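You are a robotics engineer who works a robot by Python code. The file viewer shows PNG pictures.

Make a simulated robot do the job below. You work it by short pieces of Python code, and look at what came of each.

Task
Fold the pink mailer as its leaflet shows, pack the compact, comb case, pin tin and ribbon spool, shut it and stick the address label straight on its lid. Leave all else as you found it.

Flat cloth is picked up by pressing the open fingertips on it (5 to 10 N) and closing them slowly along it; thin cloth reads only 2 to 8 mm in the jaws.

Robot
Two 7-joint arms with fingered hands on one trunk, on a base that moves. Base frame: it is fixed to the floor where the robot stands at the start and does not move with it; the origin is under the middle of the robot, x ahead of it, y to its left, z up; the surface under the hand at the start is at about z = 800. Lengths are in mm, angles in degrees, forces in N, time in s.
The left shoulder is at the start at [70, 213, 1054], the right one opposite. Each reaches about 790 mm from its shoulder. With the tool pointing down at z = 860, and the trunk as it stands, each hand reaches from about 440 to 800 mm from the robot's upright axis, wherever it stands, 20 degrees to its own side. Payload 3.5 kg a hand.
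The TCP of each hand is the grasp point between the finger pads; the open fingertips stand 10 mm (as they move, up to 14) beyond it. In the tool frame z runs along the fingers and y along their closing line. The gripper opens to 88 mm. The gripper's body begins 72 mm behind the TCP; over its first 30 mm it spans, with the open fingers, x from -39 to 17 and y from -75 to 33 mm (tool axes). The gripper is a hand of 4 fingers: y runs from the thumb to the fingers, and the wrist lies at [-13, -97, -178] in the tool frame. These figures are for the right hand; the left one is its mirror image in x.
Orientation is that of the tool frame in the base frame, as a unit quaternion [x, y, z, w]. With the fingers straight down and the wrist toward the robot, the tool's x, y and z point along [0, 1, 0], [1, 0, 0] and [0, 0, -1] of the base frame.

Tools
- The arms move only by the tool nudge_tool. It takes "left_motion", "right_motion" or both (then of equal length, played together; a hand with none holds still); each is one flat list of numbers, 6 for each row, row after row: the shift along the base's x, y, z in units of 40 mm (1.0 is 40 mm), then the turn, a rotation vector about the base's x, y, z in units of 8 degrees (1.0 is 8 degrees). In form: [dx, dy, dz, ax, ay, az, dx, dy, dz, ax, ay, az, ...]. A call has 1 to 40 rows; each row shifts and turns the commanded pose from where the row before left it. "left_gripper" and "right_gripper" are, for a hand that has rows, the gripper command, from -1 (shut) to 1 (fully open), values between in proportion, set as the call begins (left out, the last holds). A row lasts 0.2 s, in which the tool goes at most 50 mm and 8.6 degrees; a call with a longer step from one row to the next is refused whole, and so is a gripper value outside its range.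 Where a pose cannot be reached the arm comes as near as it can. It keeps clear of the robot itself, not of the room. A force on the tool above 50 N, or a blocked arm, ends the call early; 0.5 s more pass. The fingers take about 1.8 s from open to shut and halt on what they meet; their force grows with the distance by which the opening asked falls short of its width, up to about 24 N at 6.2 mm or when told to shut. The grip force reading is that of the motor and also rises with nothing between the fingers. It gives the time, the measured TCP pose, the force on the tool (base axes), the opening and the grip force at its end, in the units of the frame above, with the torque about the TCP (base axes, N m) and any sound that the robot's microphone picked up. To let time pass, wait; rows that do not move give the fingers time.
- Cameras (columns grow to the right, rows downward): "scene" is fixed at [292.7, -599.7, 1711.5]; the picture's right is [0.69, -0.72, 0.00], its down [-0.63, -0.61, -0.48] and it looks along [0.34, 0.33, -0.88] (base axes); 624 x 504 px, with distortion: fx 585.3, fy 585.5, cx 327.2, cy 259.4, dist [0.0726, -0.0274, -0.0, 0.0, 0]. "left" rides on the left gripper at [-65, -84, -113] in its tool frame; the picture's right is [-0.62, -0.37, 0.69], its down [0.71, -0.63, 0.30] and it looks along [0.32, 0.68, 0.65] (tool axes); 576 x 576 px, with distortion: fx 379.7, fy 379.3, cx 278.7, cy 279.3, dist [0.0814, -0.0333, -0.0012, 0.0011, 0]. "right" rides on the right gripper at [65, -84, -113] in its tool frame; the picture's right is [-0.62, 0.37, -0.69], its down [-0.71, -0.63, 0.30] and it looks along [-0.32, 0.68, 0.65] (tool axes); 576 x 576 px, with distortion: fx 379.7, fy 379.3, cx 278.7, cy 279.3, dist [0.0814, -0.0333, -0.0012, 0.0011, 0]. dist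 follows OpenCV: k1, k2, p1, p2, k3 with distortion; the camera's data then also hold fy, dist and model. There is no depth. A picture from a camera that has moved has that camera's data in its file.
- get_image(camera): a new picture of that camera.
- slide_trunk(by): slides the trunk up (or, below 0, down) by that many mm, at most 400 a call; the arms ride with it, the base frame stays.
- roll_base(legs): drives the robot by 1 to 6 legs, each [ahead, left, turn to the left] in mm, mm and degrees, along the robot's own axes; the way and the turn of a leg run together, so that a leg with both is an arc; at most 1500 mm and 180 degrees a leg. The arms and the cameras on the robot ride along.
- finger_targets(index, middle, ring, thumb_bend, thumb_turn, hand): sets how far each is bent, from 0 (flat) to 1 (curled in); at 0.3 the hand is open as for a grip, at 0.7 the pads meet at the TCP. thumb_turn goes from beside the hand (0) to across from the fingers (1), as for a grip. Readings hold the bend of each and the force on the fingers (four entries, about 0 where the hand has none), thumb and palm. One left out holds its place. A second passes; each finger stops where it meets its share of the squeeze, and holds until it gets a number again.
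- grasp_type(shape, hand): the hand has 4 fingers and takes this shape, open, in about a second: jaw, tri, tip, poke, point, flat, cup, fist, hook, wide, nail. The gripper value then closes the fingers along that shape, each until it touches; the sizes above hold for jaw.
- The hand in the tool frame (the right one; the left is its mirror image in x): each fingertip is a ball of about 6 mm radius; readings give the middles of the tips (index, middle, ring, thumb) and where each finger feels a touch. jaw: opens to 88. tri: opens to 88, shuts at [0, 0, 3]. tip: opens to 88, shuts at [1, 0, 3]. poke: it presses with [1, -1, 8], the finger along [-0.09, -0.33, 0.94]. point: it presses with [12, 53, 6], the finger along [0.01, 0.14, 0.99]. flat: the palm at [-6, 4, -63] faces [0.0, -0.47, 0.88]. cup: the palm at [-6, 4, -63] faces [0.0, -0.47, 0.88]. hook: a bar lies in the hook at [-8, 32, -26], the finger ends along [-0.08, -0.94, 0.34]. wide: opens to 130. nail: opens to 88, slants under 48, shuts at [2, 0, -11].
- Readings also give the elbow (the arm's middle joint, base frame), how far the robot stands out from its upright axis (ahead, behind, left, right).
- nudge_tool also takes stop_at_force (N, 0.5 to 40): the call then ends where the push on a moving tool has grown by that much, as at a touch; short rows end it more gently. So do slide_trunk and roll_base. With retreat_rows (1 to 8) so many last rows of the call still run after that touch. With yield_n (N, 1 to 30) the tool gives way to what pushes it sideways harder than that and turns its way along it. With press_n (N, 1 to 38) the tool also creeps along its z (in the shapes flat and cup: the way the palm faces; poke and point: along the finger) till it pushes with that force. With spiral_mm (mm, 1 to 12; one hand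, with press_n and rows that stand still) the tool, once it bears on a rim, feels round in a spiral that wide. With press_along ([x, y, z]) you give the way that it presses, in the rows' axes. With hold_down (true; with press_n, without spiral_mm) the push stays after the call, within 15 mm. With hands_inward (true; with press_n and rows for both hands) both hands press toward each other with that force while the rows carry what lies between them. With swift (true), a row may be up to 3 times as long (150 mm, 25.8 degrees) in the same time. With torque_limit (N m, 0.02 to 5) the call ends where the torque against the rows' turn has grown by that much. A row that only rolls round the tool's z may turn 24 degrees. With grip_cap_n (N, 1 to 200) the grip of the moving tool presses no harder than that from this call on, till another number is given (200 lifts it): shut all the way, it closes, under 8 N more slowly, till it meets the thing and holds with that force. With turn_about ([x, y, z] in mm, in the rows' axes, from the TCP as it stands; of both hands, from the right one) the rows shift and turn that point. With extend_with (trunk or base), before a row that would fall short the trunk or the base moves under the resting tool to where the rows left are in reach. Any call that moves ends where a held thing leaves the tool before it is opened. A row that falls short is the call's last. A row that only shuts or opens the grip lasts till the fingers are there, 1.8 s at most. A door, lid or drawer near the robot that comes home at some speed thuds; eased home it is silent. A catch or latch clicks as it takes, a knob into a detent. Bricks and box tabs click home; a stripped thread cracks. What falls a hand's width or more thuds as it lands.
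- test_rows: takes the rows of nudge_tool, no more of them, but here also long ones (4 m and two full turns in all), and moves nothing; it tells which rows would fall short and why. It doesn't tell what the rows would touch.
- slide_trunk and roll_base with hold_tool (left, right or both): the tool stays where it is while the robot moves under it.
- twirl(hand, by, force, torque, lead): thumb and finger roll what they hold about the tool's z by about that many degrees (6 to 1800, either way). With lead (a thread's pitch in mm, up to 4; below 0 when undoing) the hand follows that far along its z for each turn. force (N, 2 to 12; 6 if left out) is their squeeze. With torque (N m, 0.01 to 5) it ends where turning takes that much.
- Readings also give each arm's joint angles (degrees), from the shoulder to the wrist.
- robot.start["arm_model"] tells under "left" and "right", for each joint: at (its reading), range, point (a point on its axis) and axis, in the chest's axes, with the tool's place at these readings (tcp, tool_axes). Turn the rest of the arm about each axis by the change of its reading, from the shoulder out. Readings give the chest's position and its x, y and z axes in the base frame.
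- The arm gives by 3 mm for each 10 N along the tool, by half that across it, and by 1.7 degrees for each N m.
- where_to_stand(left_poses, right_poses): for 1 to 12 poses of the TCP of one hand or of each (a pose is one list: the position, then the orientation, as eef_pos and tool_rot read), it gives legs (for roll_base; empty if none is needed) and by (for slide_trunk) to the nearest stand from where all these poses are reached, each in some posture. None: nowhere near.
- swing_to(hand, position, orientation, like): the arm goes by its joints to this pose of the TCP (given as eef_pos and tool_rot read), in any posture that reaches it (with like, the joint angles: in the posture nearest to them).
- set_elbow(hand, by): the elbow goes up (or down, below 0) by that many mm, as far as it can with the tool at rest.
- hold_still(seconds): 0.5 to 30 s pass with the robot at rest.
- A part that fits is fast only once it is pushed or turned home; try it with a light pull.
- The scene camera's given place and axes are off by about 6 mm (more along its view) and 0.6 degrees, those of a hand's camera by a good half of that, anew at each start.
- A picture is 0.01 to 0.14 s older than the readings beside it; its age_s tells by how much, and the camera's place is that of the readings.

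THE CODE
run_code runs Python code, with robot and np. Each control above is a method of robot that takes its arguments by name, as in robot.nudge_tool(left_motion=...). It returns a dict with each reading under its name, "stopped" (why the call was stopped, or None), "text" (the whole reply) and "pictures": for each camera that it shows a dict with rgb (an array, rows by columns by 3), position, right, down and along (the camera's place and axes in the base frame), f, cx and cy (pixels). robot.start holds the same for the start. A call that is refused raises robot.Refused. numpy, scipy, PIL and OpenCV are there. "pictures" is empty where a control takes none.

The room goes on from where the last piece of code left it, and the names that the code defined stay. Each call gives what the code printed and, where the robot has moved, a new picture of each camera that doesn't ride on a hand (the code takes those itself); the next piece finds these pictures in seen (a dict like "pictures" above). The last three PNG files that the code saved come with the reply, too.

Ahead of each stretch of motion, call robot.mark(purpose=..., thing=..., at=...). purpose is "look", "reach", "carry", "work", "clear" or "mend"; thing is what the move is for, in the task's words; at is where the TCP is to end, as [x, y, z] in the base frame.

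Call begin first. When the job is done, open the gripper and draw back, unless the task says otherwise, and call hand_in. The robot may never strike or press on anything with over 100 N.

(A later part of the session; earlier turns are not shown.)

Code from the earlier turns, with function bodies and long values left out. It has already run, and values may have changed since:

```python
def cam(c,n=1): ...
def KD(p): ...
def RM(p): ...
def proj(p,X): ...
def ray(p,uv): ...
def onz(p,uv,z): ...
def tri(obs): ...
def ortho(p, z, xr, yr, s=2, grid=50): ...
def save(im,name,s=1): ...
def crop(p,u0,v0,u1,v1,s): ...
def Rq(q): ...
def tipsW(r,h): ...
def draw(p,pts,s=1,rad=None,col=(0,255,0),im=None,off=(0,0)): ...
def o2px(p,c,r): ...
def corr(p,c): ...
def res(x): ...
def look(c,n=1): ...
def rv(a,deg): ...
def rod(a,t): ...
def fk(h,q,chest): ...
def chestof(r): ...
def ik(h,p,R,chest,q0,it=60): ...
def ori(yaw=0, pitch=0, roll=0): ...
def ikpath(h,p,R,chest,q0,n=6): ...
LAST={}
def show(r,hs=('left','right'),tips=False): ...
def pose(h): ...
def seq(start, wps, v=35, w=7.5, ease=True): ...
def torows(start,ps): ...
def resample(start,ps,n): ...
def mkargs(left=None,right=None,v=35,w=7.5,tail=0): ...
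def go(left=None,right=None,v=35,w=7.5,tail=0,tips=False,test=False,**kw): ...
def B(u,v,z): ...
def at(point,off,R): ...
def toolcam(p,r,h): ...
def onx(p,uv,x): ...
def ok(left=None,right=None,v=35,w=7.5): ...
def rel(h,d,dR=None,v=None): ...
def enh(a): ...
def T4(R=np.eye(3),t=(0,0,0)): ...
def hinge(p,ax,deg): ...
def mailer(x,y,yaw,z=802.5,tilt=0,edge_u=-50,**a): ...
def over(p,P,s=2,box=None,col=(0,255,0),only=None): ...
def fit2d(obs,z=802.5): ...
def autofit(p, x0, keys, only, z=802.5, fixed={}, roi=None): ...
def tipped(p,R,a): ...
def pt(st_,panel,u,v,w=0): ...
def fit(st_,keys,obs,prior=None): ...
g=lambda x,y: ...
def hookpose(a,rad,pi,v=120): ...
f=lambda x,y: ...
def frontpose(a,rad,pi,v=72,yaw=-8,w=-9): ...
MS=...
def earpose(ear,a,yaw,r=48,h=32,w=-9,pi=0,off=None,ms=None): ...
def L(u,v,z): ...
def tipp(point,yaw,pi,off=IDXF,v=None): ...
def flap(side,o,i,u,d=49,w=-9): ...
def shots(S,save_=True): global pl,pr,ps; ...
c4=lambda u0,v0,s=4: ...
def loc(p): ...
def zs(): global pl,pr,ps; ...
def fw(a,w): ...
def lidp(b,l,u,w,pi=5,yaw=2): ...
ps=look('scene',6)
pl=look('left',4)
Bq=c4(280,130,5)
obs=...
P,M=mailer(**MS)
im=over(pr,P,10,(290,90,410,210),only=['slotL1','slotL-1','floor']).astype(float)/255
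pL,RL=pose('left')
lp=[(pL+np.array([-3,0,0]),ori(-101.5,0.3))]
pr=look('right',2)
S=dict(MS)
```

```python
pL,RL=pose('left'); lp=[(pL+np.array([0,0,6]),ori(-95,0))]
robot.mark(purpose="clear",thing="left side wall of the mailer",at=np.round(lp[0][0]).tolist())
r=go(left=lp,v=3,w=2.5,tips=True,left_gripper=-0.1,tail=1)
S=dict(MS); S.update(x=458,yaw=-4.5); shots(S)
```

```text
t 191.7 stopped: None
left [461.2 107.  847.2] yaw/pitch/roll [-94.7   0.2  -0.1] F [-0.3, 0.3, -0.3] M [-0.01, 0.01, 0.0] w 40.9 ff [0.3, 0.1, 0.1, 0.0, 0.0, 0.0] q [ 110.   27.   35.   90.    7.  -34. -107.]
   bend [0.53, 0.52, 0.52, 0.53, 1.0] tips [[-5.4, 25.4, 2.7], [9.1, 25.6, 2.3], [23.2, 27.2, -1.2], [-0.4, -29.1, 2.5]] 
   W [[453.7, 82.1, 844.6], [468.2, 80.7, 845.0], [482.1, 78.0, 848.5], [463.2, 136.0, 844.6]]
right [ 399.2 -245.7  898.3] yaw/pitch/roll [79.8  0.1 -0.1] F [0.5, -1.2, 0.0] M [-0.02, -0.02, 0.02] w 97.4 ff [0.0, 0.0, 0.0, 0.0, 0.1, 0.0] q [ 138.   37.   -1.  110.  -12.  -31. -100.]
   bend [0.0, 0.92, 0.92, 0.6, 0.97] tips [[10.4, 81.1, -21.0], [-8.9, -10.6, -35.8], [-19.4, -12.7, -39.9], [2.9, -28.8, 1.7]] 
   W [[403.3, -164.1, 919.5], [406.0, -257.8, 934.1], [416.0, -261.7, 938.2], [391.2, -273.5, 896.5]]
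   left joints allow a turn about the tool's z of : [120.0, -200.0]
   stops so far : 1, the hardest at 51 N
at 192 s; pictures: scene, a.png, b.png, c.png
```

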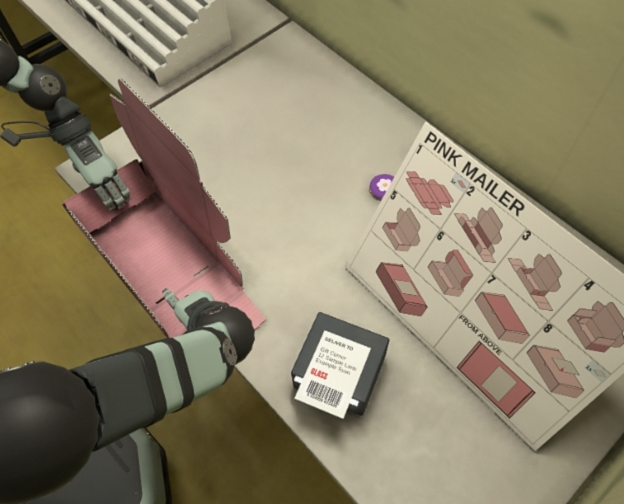

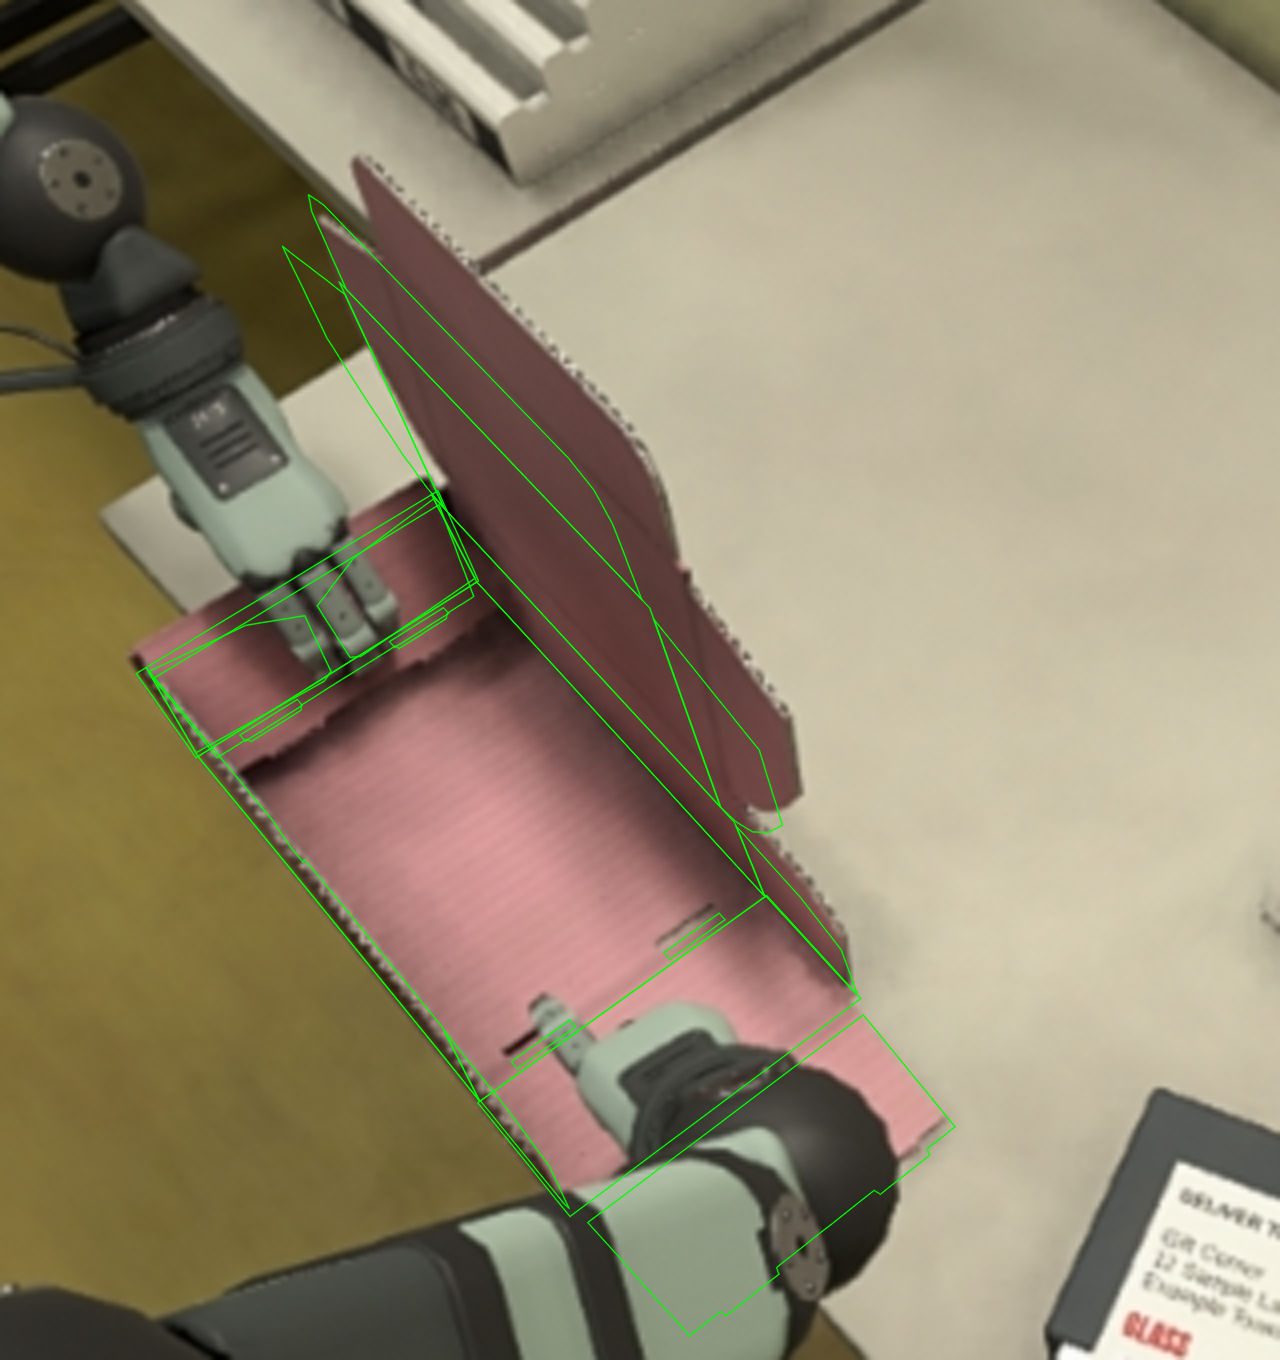

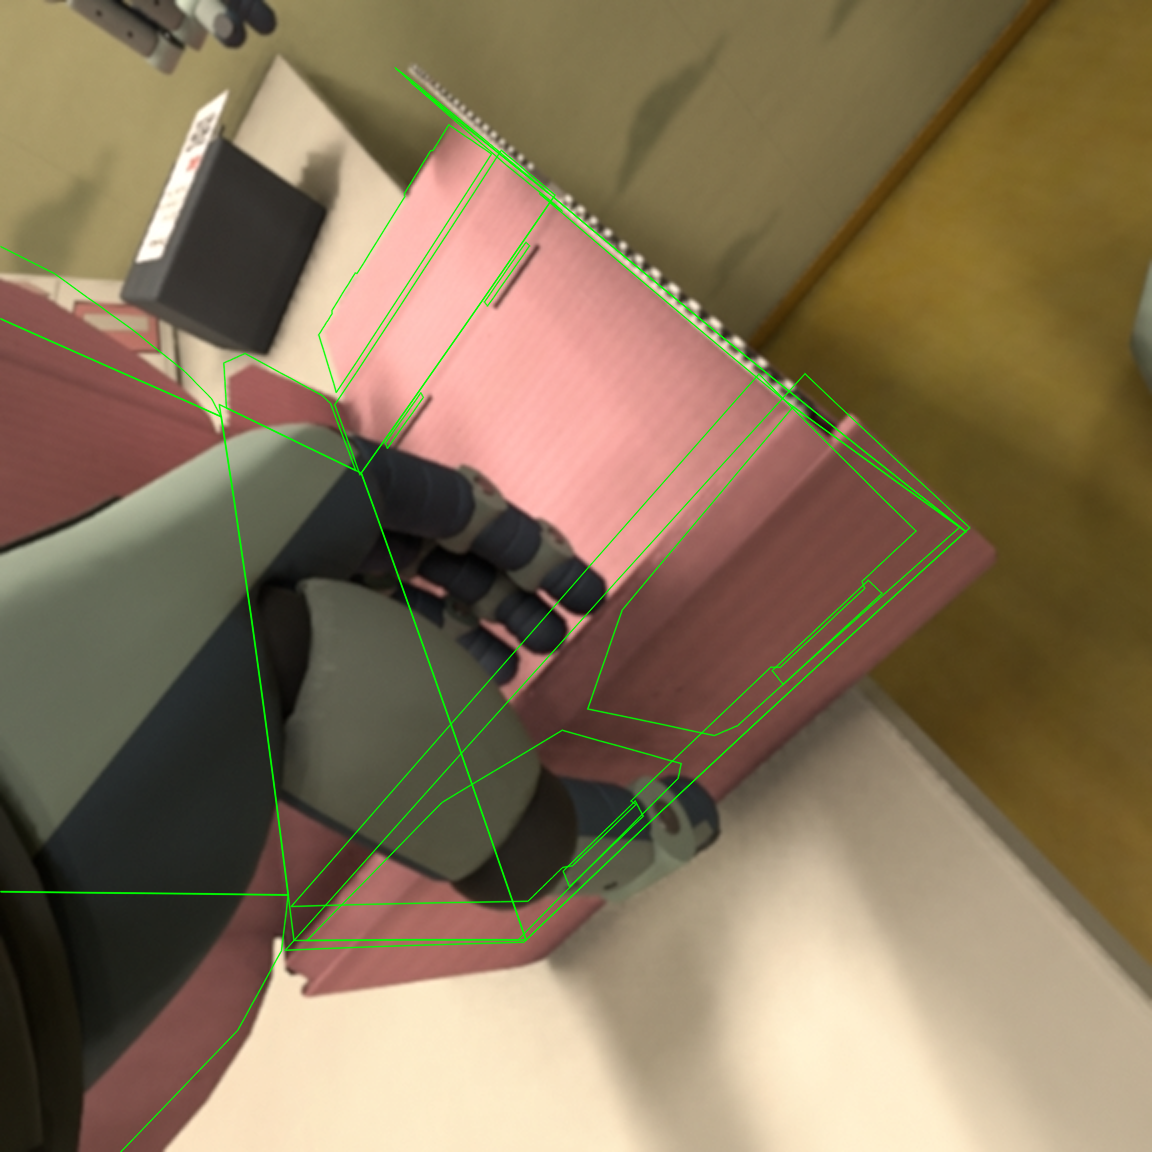

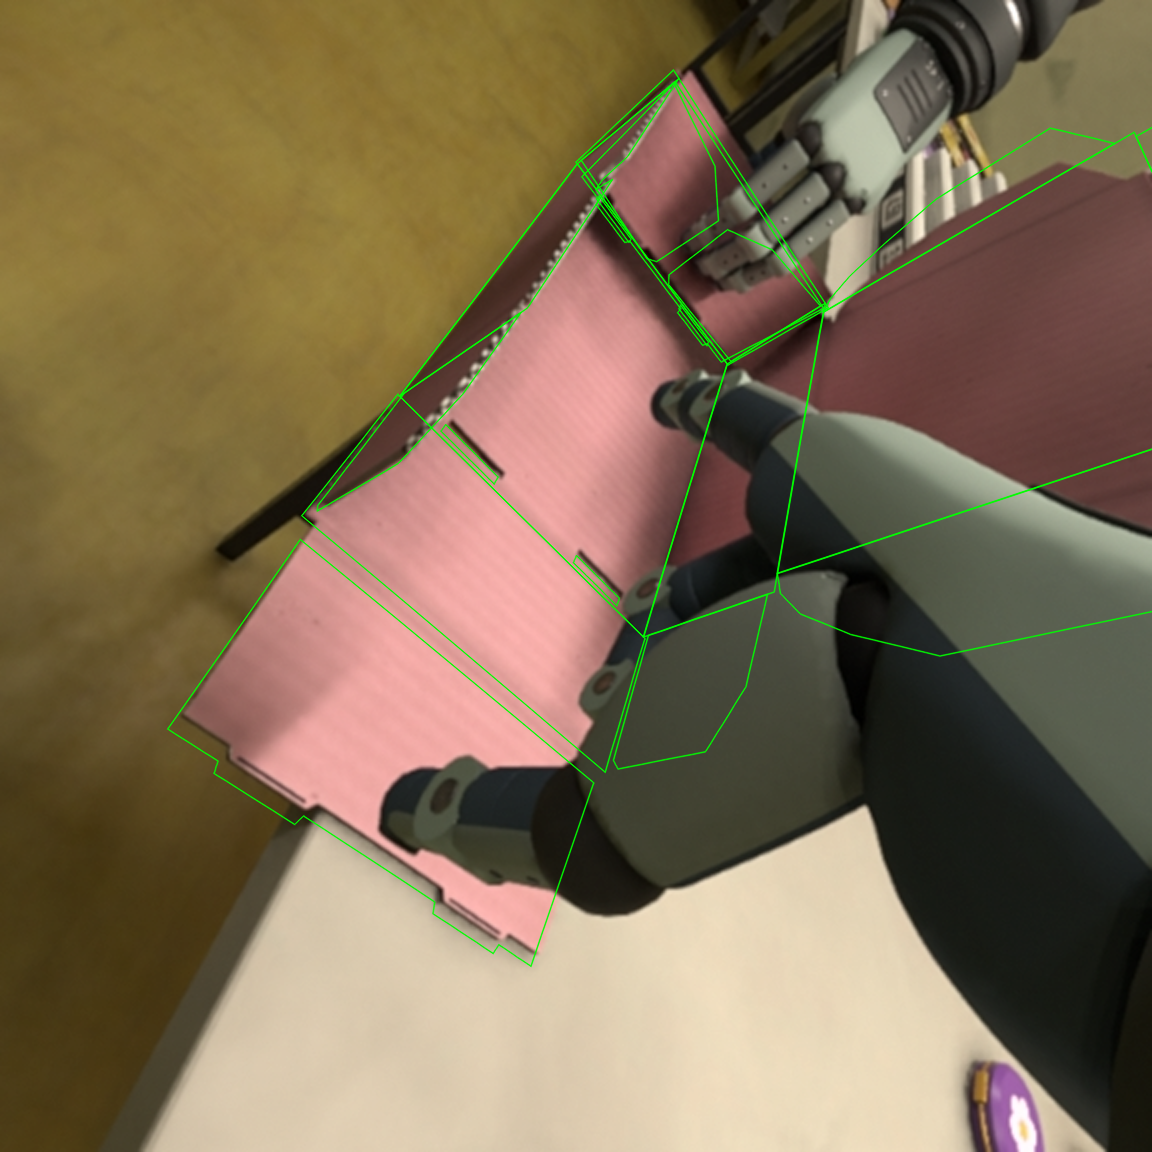

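```python
def camat(pic,h,p1,R1):
    p0,R0=pose(h); q=dict(pic); D=R1@R0.T
    q['position']=p1+D@(np.array(pic['position'])-p0)
    for k in('right','down','along'): q[k]=D@np.array(pic[k])
    return q
old=camat(pl,'left',np.array([477.7,106.3,840.4]),Rq([1.0,-0.001,0.002,0.004]))
So={'x': 479.7, 'y': -3.6, 'yaw': -2.4, 'tilt': 2.5,'roll':0.4,'z':800.2}
W=mailer(**So)[1]['floor']; Wi=np.linalg.inv(W); c=(Wi@np.r_[old['position'],1])[:3]; print('cam local',c)
def sect(px,name):
    d=Wi[:3,:3]@ray(old,[px])[0]
    print(name,'dir v,z',(d[1:]/np.linalg.norm(d[1:])).round(4),'v at z=68:',round(c[1]+d[1]*(68-c[2])/d[2],1),' u:',round(c[0]+d[0]*(68-c[2])/d[2],1),' v at z=-3:',round(c[1]+d[1]*(-3-c[2])/d[2],1))
for n,px in [('outer top',(645,250)),('outer top2',(330,570)),('rim inner',(625,232)),('strip lo',(572,290)),('strip hi',(485,213)),('strip hi2',(30,675)),('bottom',(1025,690)),('bottom2',(500,1130))]: sect(Bq(*px),n)
pl=look('left',6); pr=look('right',6)
save(crop(pl,380,170,500,290,9),'a.png',1); save(crop(pl,110,420,230,540,9),'b.png',1)
save(crop(pr,60,330,300,500,5),'c.png',1)
```

```text
cam local [-67.5  191.09 154.42]
outer top dir v,z [-0.67 -0.74] v at z=68: 113.5  u: -75.6  v at z=-3: 49.7
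outer top2 dir v,z [-0.67 -0.75] v at z=68: 114.0  u: -51.1  v at z=-3: 50.6
rim inner dir v,z [-0.68 -0.74] v at z=68: 111.4  u: -75.6  v at z=-3: 46.0
strip lo dir v,z [-0.68 -0.74] v at z=68: 111.7  u: -71.6  v at z=-3: 46.5
strip hi dir v,z [-0.72 -0.7 ] v at z=68: 102.2  u: -71.5  v at z=-3: 29.2
strip hi2 dir v,z [-0.72 -0.69] v at z=68: 101.5  u: -30.6  v at z=-3: 27.9
bottom dir v,z [-0.45 -0.89] v at z=68: 147.7  u: -71.5  v at z=-3: 112.1
bottom2 dir v,z [-0.44 -0.9 ] v at z=68: 148.3  u: -40.4  v at z=-3: 113.2
at 192 s; pictures: a.png, b.png, c.png
```

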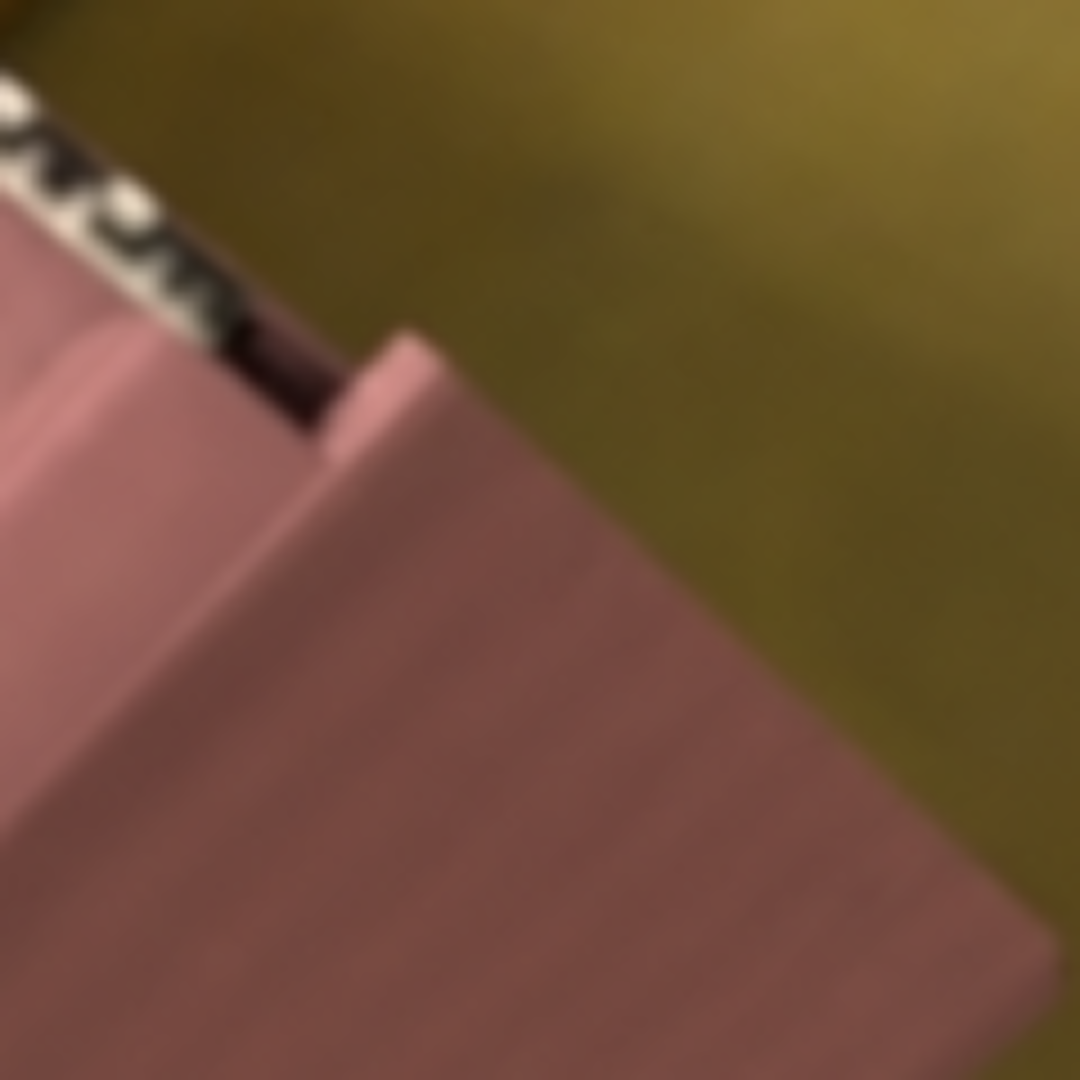

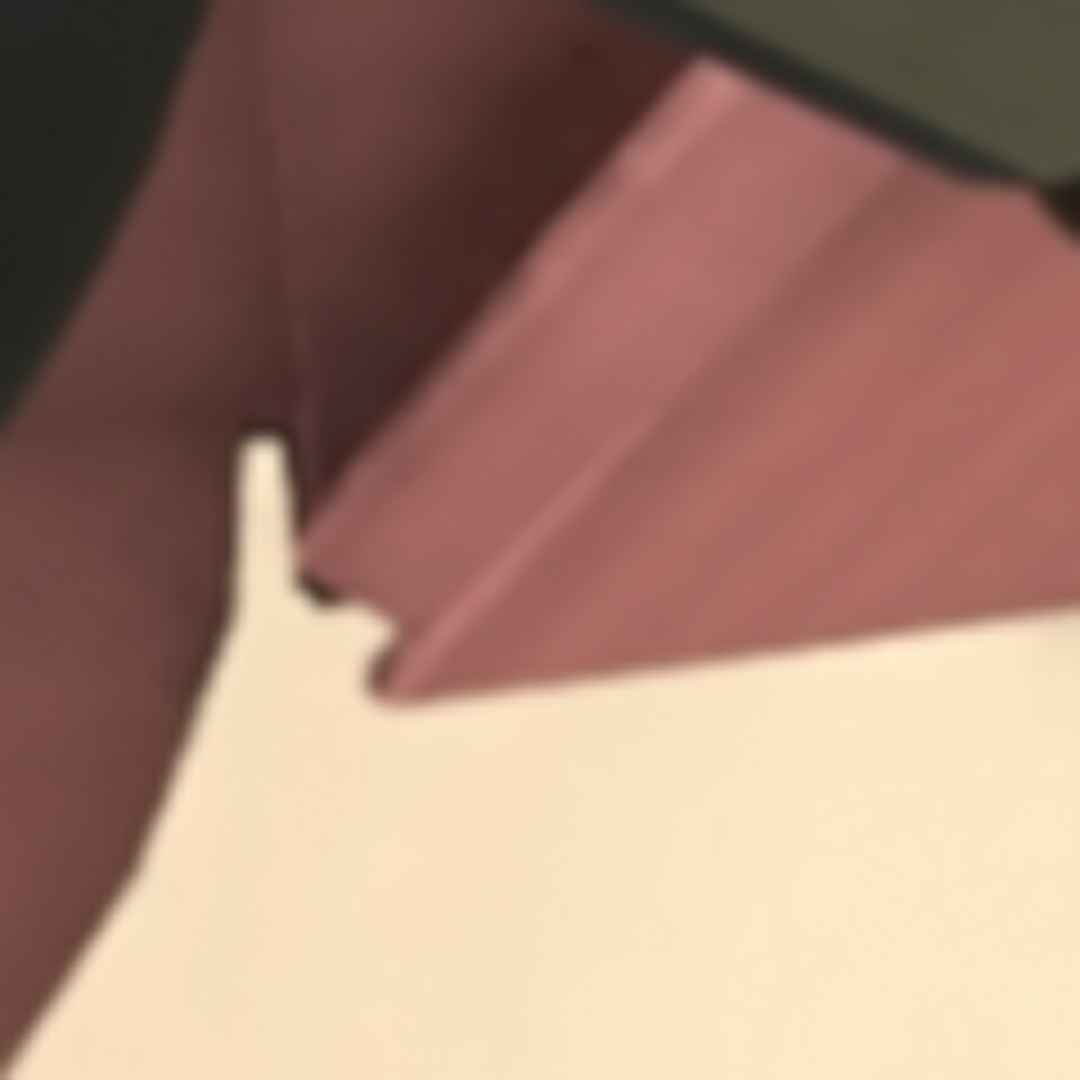

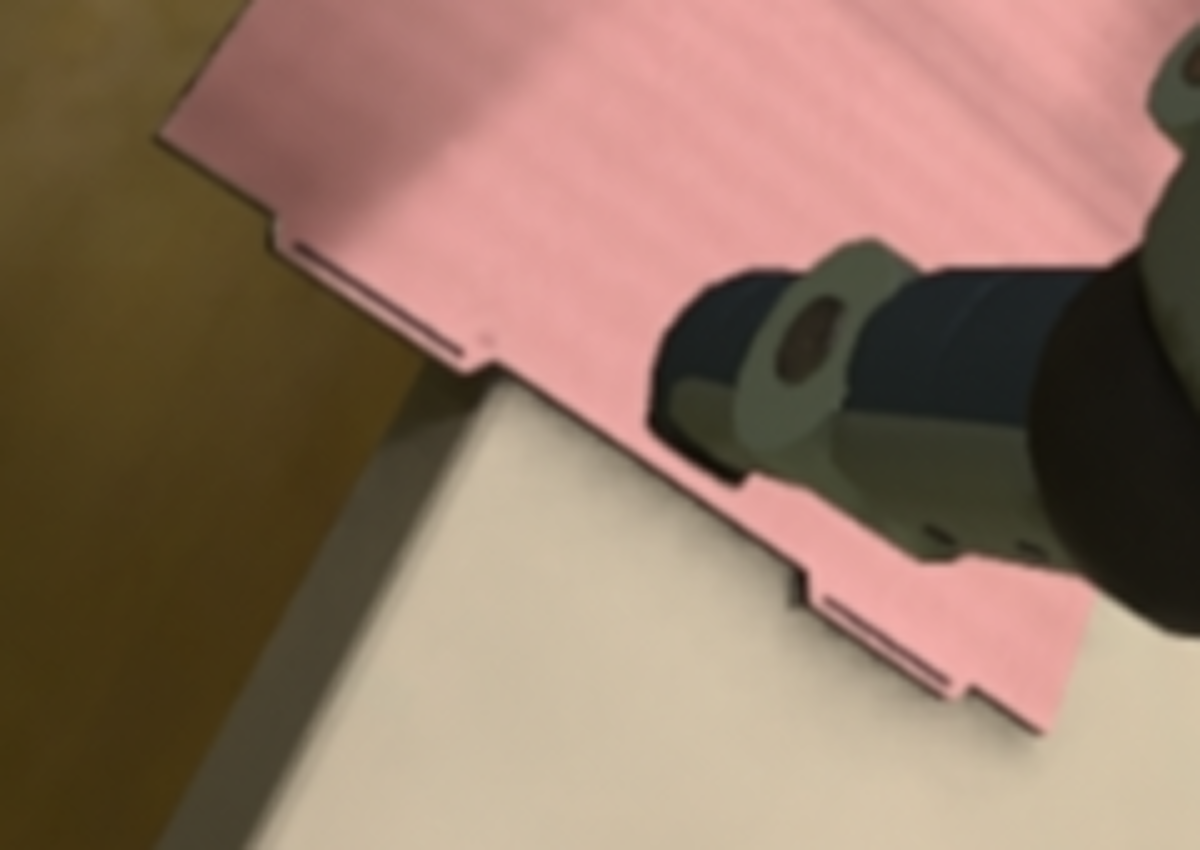

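```python
ps=look('scene',3)
obs=[('iR',(-68,-256),pr,g(181,714)),('iR',(68,-256),pr,g(535,953)),('dR',(203,-163),ps,f(802,793)),('dL',(258,163),ps,f(319,216)),
('oL',(-75,114,-3),pl,g(995,555)),('oL',(75,114,-3),pl,g(545,960)),('oL',(75,182,-3),pl,g(305,993)),('oL',(-75,182,-3),pl,g(857,420)),
('floor',(24.5,-109.5),ps,f(658,944)),('floor',(-54,-109.5),ps,f(504,1052)),('floor',(-54,-109.5),pl,g(538,246)),('floor',(-24.5,-109.5),pl,g(496,307)),('floor',(-24.5,-109.5),pr,g(501,477)),('feR',(-124,-182.5),pl,g(410,68)),('beR',(124,-182.5),pl,g(251,365)),('iL',(-68,256,-3),ps,f(243,768))]
S=dict(MS); S.update(x=459,y=2,yaw=-4.5,oL=85,iL=150)
S=fit(S,['x','y','yaw','f','b','lid','oL','iL'],obs)
MS.update({k:S[k] for k in ['x','y','yaw','f','b','lid']})
print(loc(tipsW(LAST,'left')))
yw=-90+MS['yaw']
path=[(L(0,106,836),ori(yw,3)),(L(1,109,826),ori(yw,7)),(L(1,109.5,821),ori(yw,9))]
print([np.round(x[0],1) for x in path])
robot.mark(purpose="work",thing="left inner panel of the mailer",at=np.round(path[-1][0]).tolist())
r=go(left=path,v=8,tips=True,left_gripper=-1,tail=3,stop_at_force=25)
print([l for l in r['text'].split('\n') if 'sound' in l or 'click' in l or 'hear' in l])
print(loc(tipsW(LAST,'left')))
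def wallzoom():
    global ps,pl,pr
    ps=look('scene',6); pl=look('left',4); pr=look('right',8)
    im=crop(pr,280,30,440,210,7).astype(float)/255; save((np.clip(im*1.5,0,1)**0.6*255).astype(np.uint8),'a.png',1)
    save(crop(pl,0,0,576,576,2),'b.png',1)
    im=crop(ps,60,140,180,260,10).astype(float)/255; save((np.clip(im*1.3,0,1)**0.6*255).astype(np.uint8),'c.png',1)
wallzoom()
```

```text
{'x': 458.5, 'y': 1.8, 'yaw': -4.5, 'tilt': 0, 'b': 88.6, 'lid': -6.7, 'f': 89.4, 'feL': 92, 'beL': 92, 'oL': 87.5, 'iL': 160.9} res [0.9 1.3 1.9 0.7 1.1 4.1 3.1 1.2 1.6 2.1 2.7 2.8 2.2 2.1 3.7 5.2]
[[-11.1  79.7  42.1]
 [  3.4  79.4  42.5]
 [ 17.5  77.8  46. ]
 [ -5.9 134.2  42.1]]
[array([466.8, 107.5, 836. ]), array([468. , 110.4, 826. ]), array([468.1, 110.9, 821. ])]
t 193.6 stopped: None
left [469.1 109.9 826.6] yaw/pitch/roll [-94.8   9.3   0.3] F [-1.7, -0.1, 10.8] M [-0.01, -0.03, -0.06] w 15.9 ff [12.0, 5.8, 1.7, 0.0, 19.3, 0.1] q [ 101.   31.   37.   83.   -1.  -39. -109.]
   bend [0.67, 0.66, 0.65, 0.64, 1.0] tips [[-5.6, 10.7, 2.0], [7.5, 12.0, 2.5], [22.5, 12.6, 0.1], [-2.0, -5.1, -1.5]] 
   W [[462.6, 99.5, 826.3], [475.5, 97.1, 826.1], [490.5, 95.6, 828.6], [467.5, 115.3, 827.2]]
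right [ 399.9 -244.7  899.3] yaw/pitch/roll [79.8  0.1 -0.1] F [0.6, -0.4, 0.7] M [-0.01, 0.0, 0.02] w 97.4 ff [0.0, 0.0, 0.1, 0.1, 0.0, 0.0] q [ 138.   37.   -1.  110.  -12.  -31. -100.]
   bend [0.0, 0.92, 0.92, 0.6, 0.97] tips [[10.4, 81.1, -21.0], [-8.9, -10.6, -35.8], [-19.4, -12.7, -39.9], [2.9, -28.8, 1.7]] 
   W [[404.0, -163.1, 920.5], [406.7, -256.8, 935.1], [416.7, -260.7, 939.2], [391.9, -272.5, 897.5]]
   left_mean force : [-1.1, 0.1, 10.86]
   left_touch : [[-6.4, 8.6, 2.4], [8.8, 7.7, 0.4], [23.1, 8.1, -0.7], [-1.3, -1.5, -0.8]]
   right_mean force : [0.1, -0.19, -0.05]
   left joints allow a turn about the tool's z of : [130.0, -320.0]
   stops so far : 1, the hardest at 51 N
[]
[[ -3.6  97.7  23.8]
 [  9.5  96.3  23.6]
 [ 24.5  96.   26.1]
 [  0.1 113.9  24.7]]
at 194 s; pictures: scene, a.png, b.png, c.png
```

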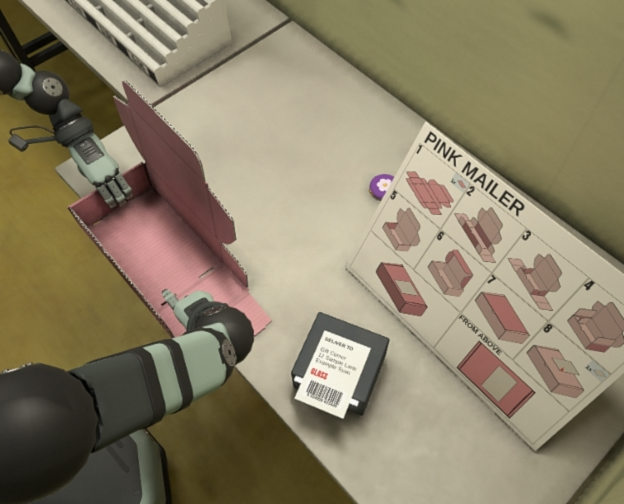

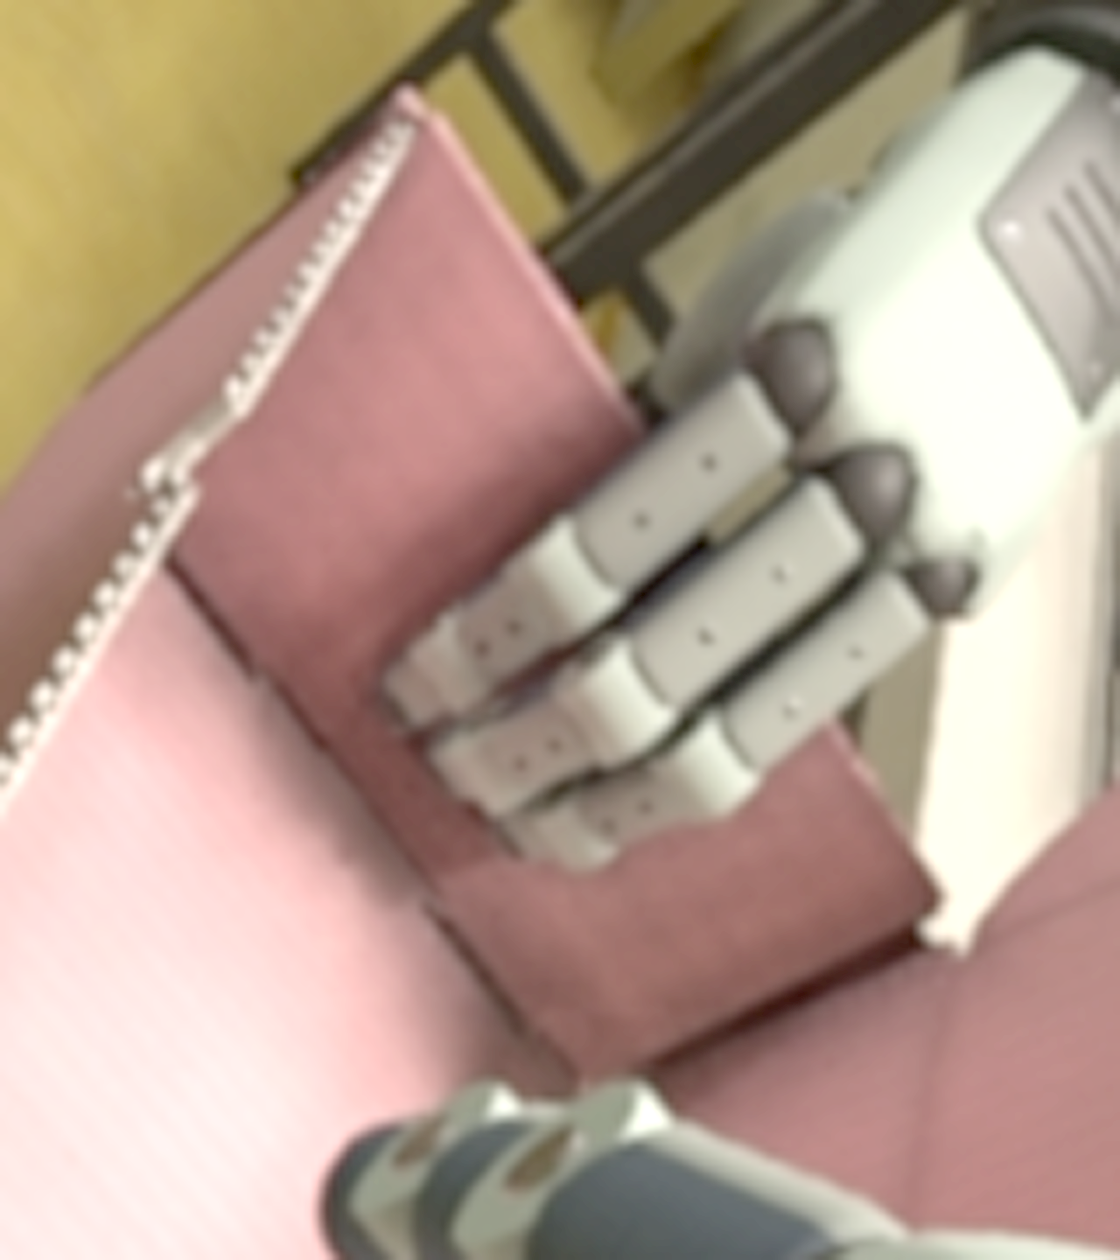

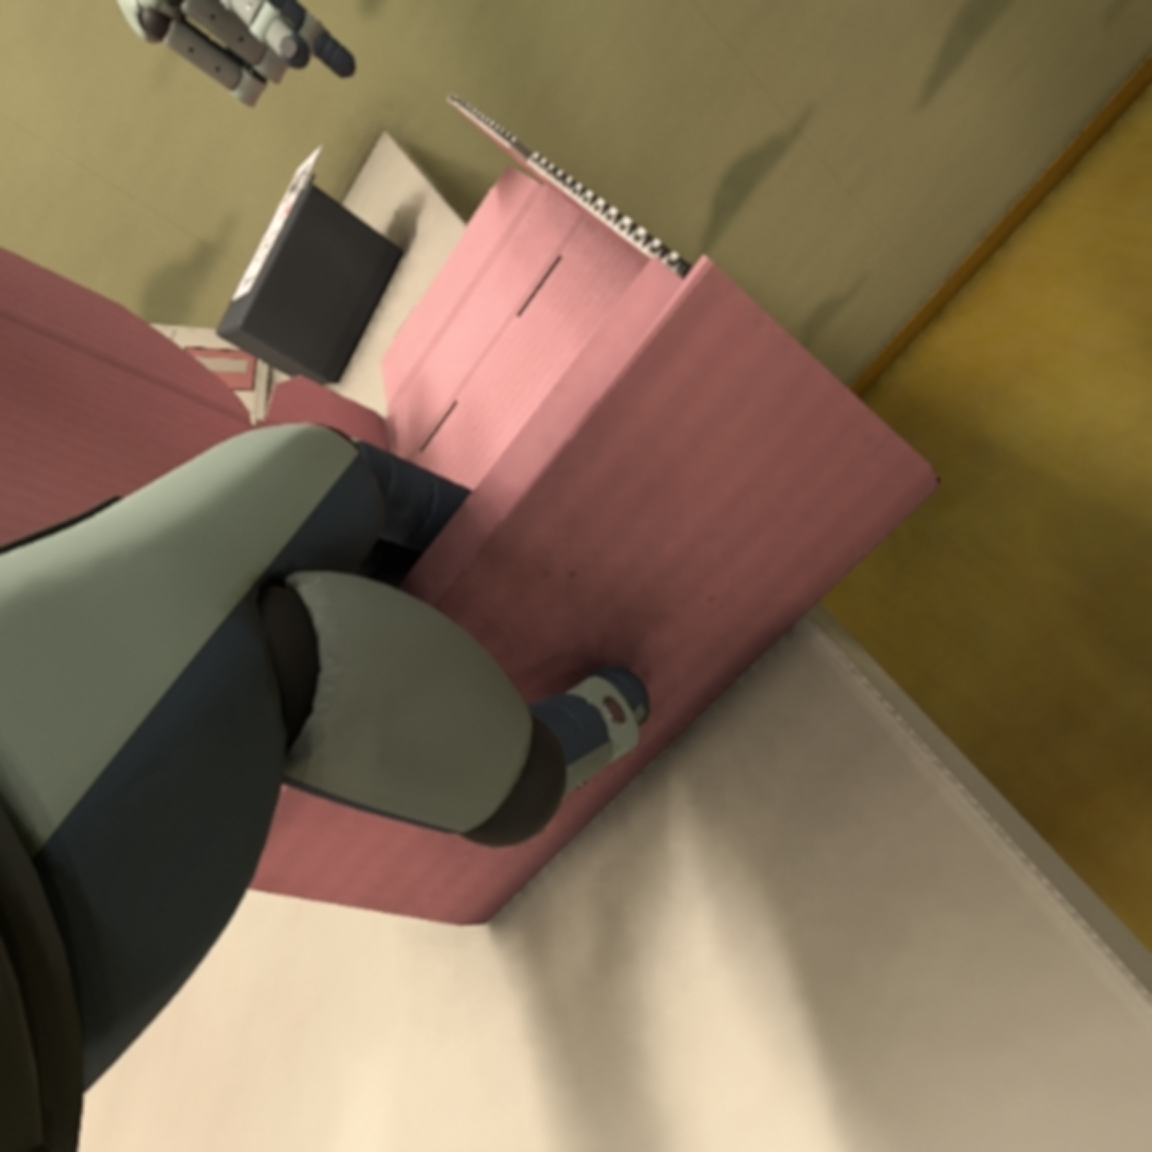

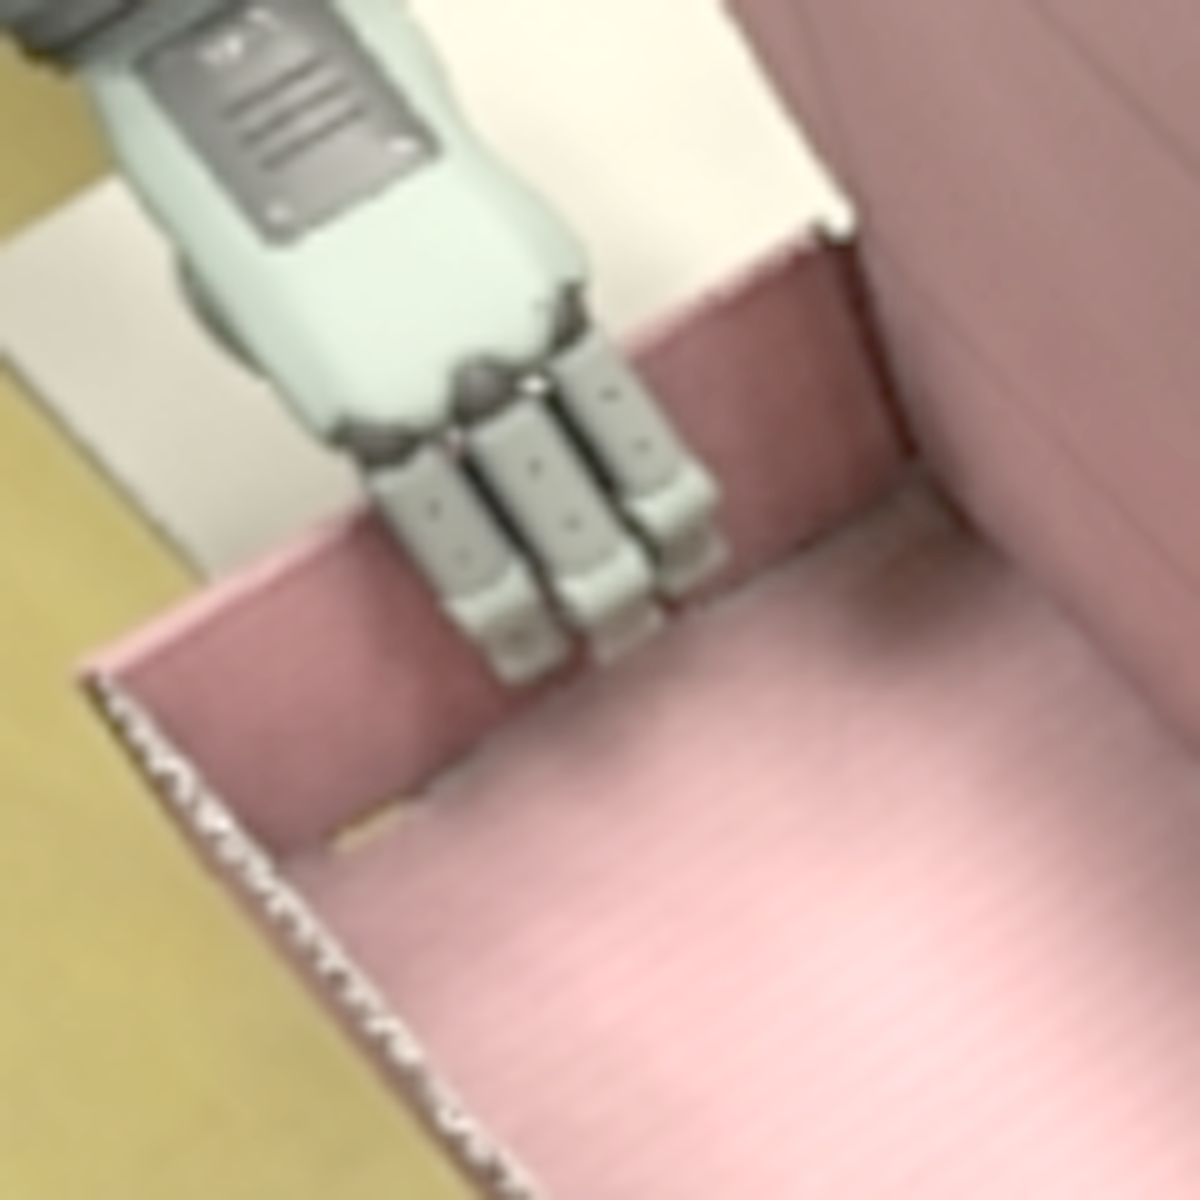

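```python
robot.mark(purpose="work",thing="left inner panel of the mailer",at=[468,110,813])
r=robot.nudge_tool(left_motion=[0.0]*6*9,left_gripper=-1,grip_cap_n=4,press_n=13,press_along=[0,0,-1]); show(r,('left',),tips=True)
print(loc(tipsW(LAST,'left')))
wallzoom()
```

```text
t 195.6 stopped: None
left [468.3 110.2 810.9] yaw/pitch/roll [-94.6   9.1   0.2] F [-0.3, 1.1, 11.9] M [0.08, 0.05, -0.01] w 13.8 ff [1.4, 1.4, 0.0, 0.0, 8.0, 2.9] q [  99.   30.   37.   81.   -2.  -39. -110.]
   bend [0.67, 0.66, 0.66, 0.64, 1.0] tips [[-5.4, 9.8, 2.5], [8.7, 10.8, 2.9], [23.1, 12.2, 0.1], [0.0, -8.7, 0.7]] 
   W [[462.1, 100.6, 810.0], [476.1, 98.4, 809.8], [490.4, 96.3, 812.8], [469.0, 118.7, 808.8]]
   left_mean force : [-0.26, -0.47, 5.37]
   left_touch : [[-5.5, 5.9, 1.4], [7.5, 8.0, 6.0], None, [-3.5, -10.5, 7.1]]
   right_mean force : [-0.09, 0.04, -0.12]
   left joints allow a turn about the tool's z of : [130.0, -330.0]
   stops so far : 1, the hardest at 51 N
[[ -4.1  98.8   7.5]
 [ 10.   97.7   7.3]
 [ 24.3  96.7  10.3]
 [  1.3 117.3   6.3]]
at 196 s; pictures: scene, a.png, b.png, c.png
```

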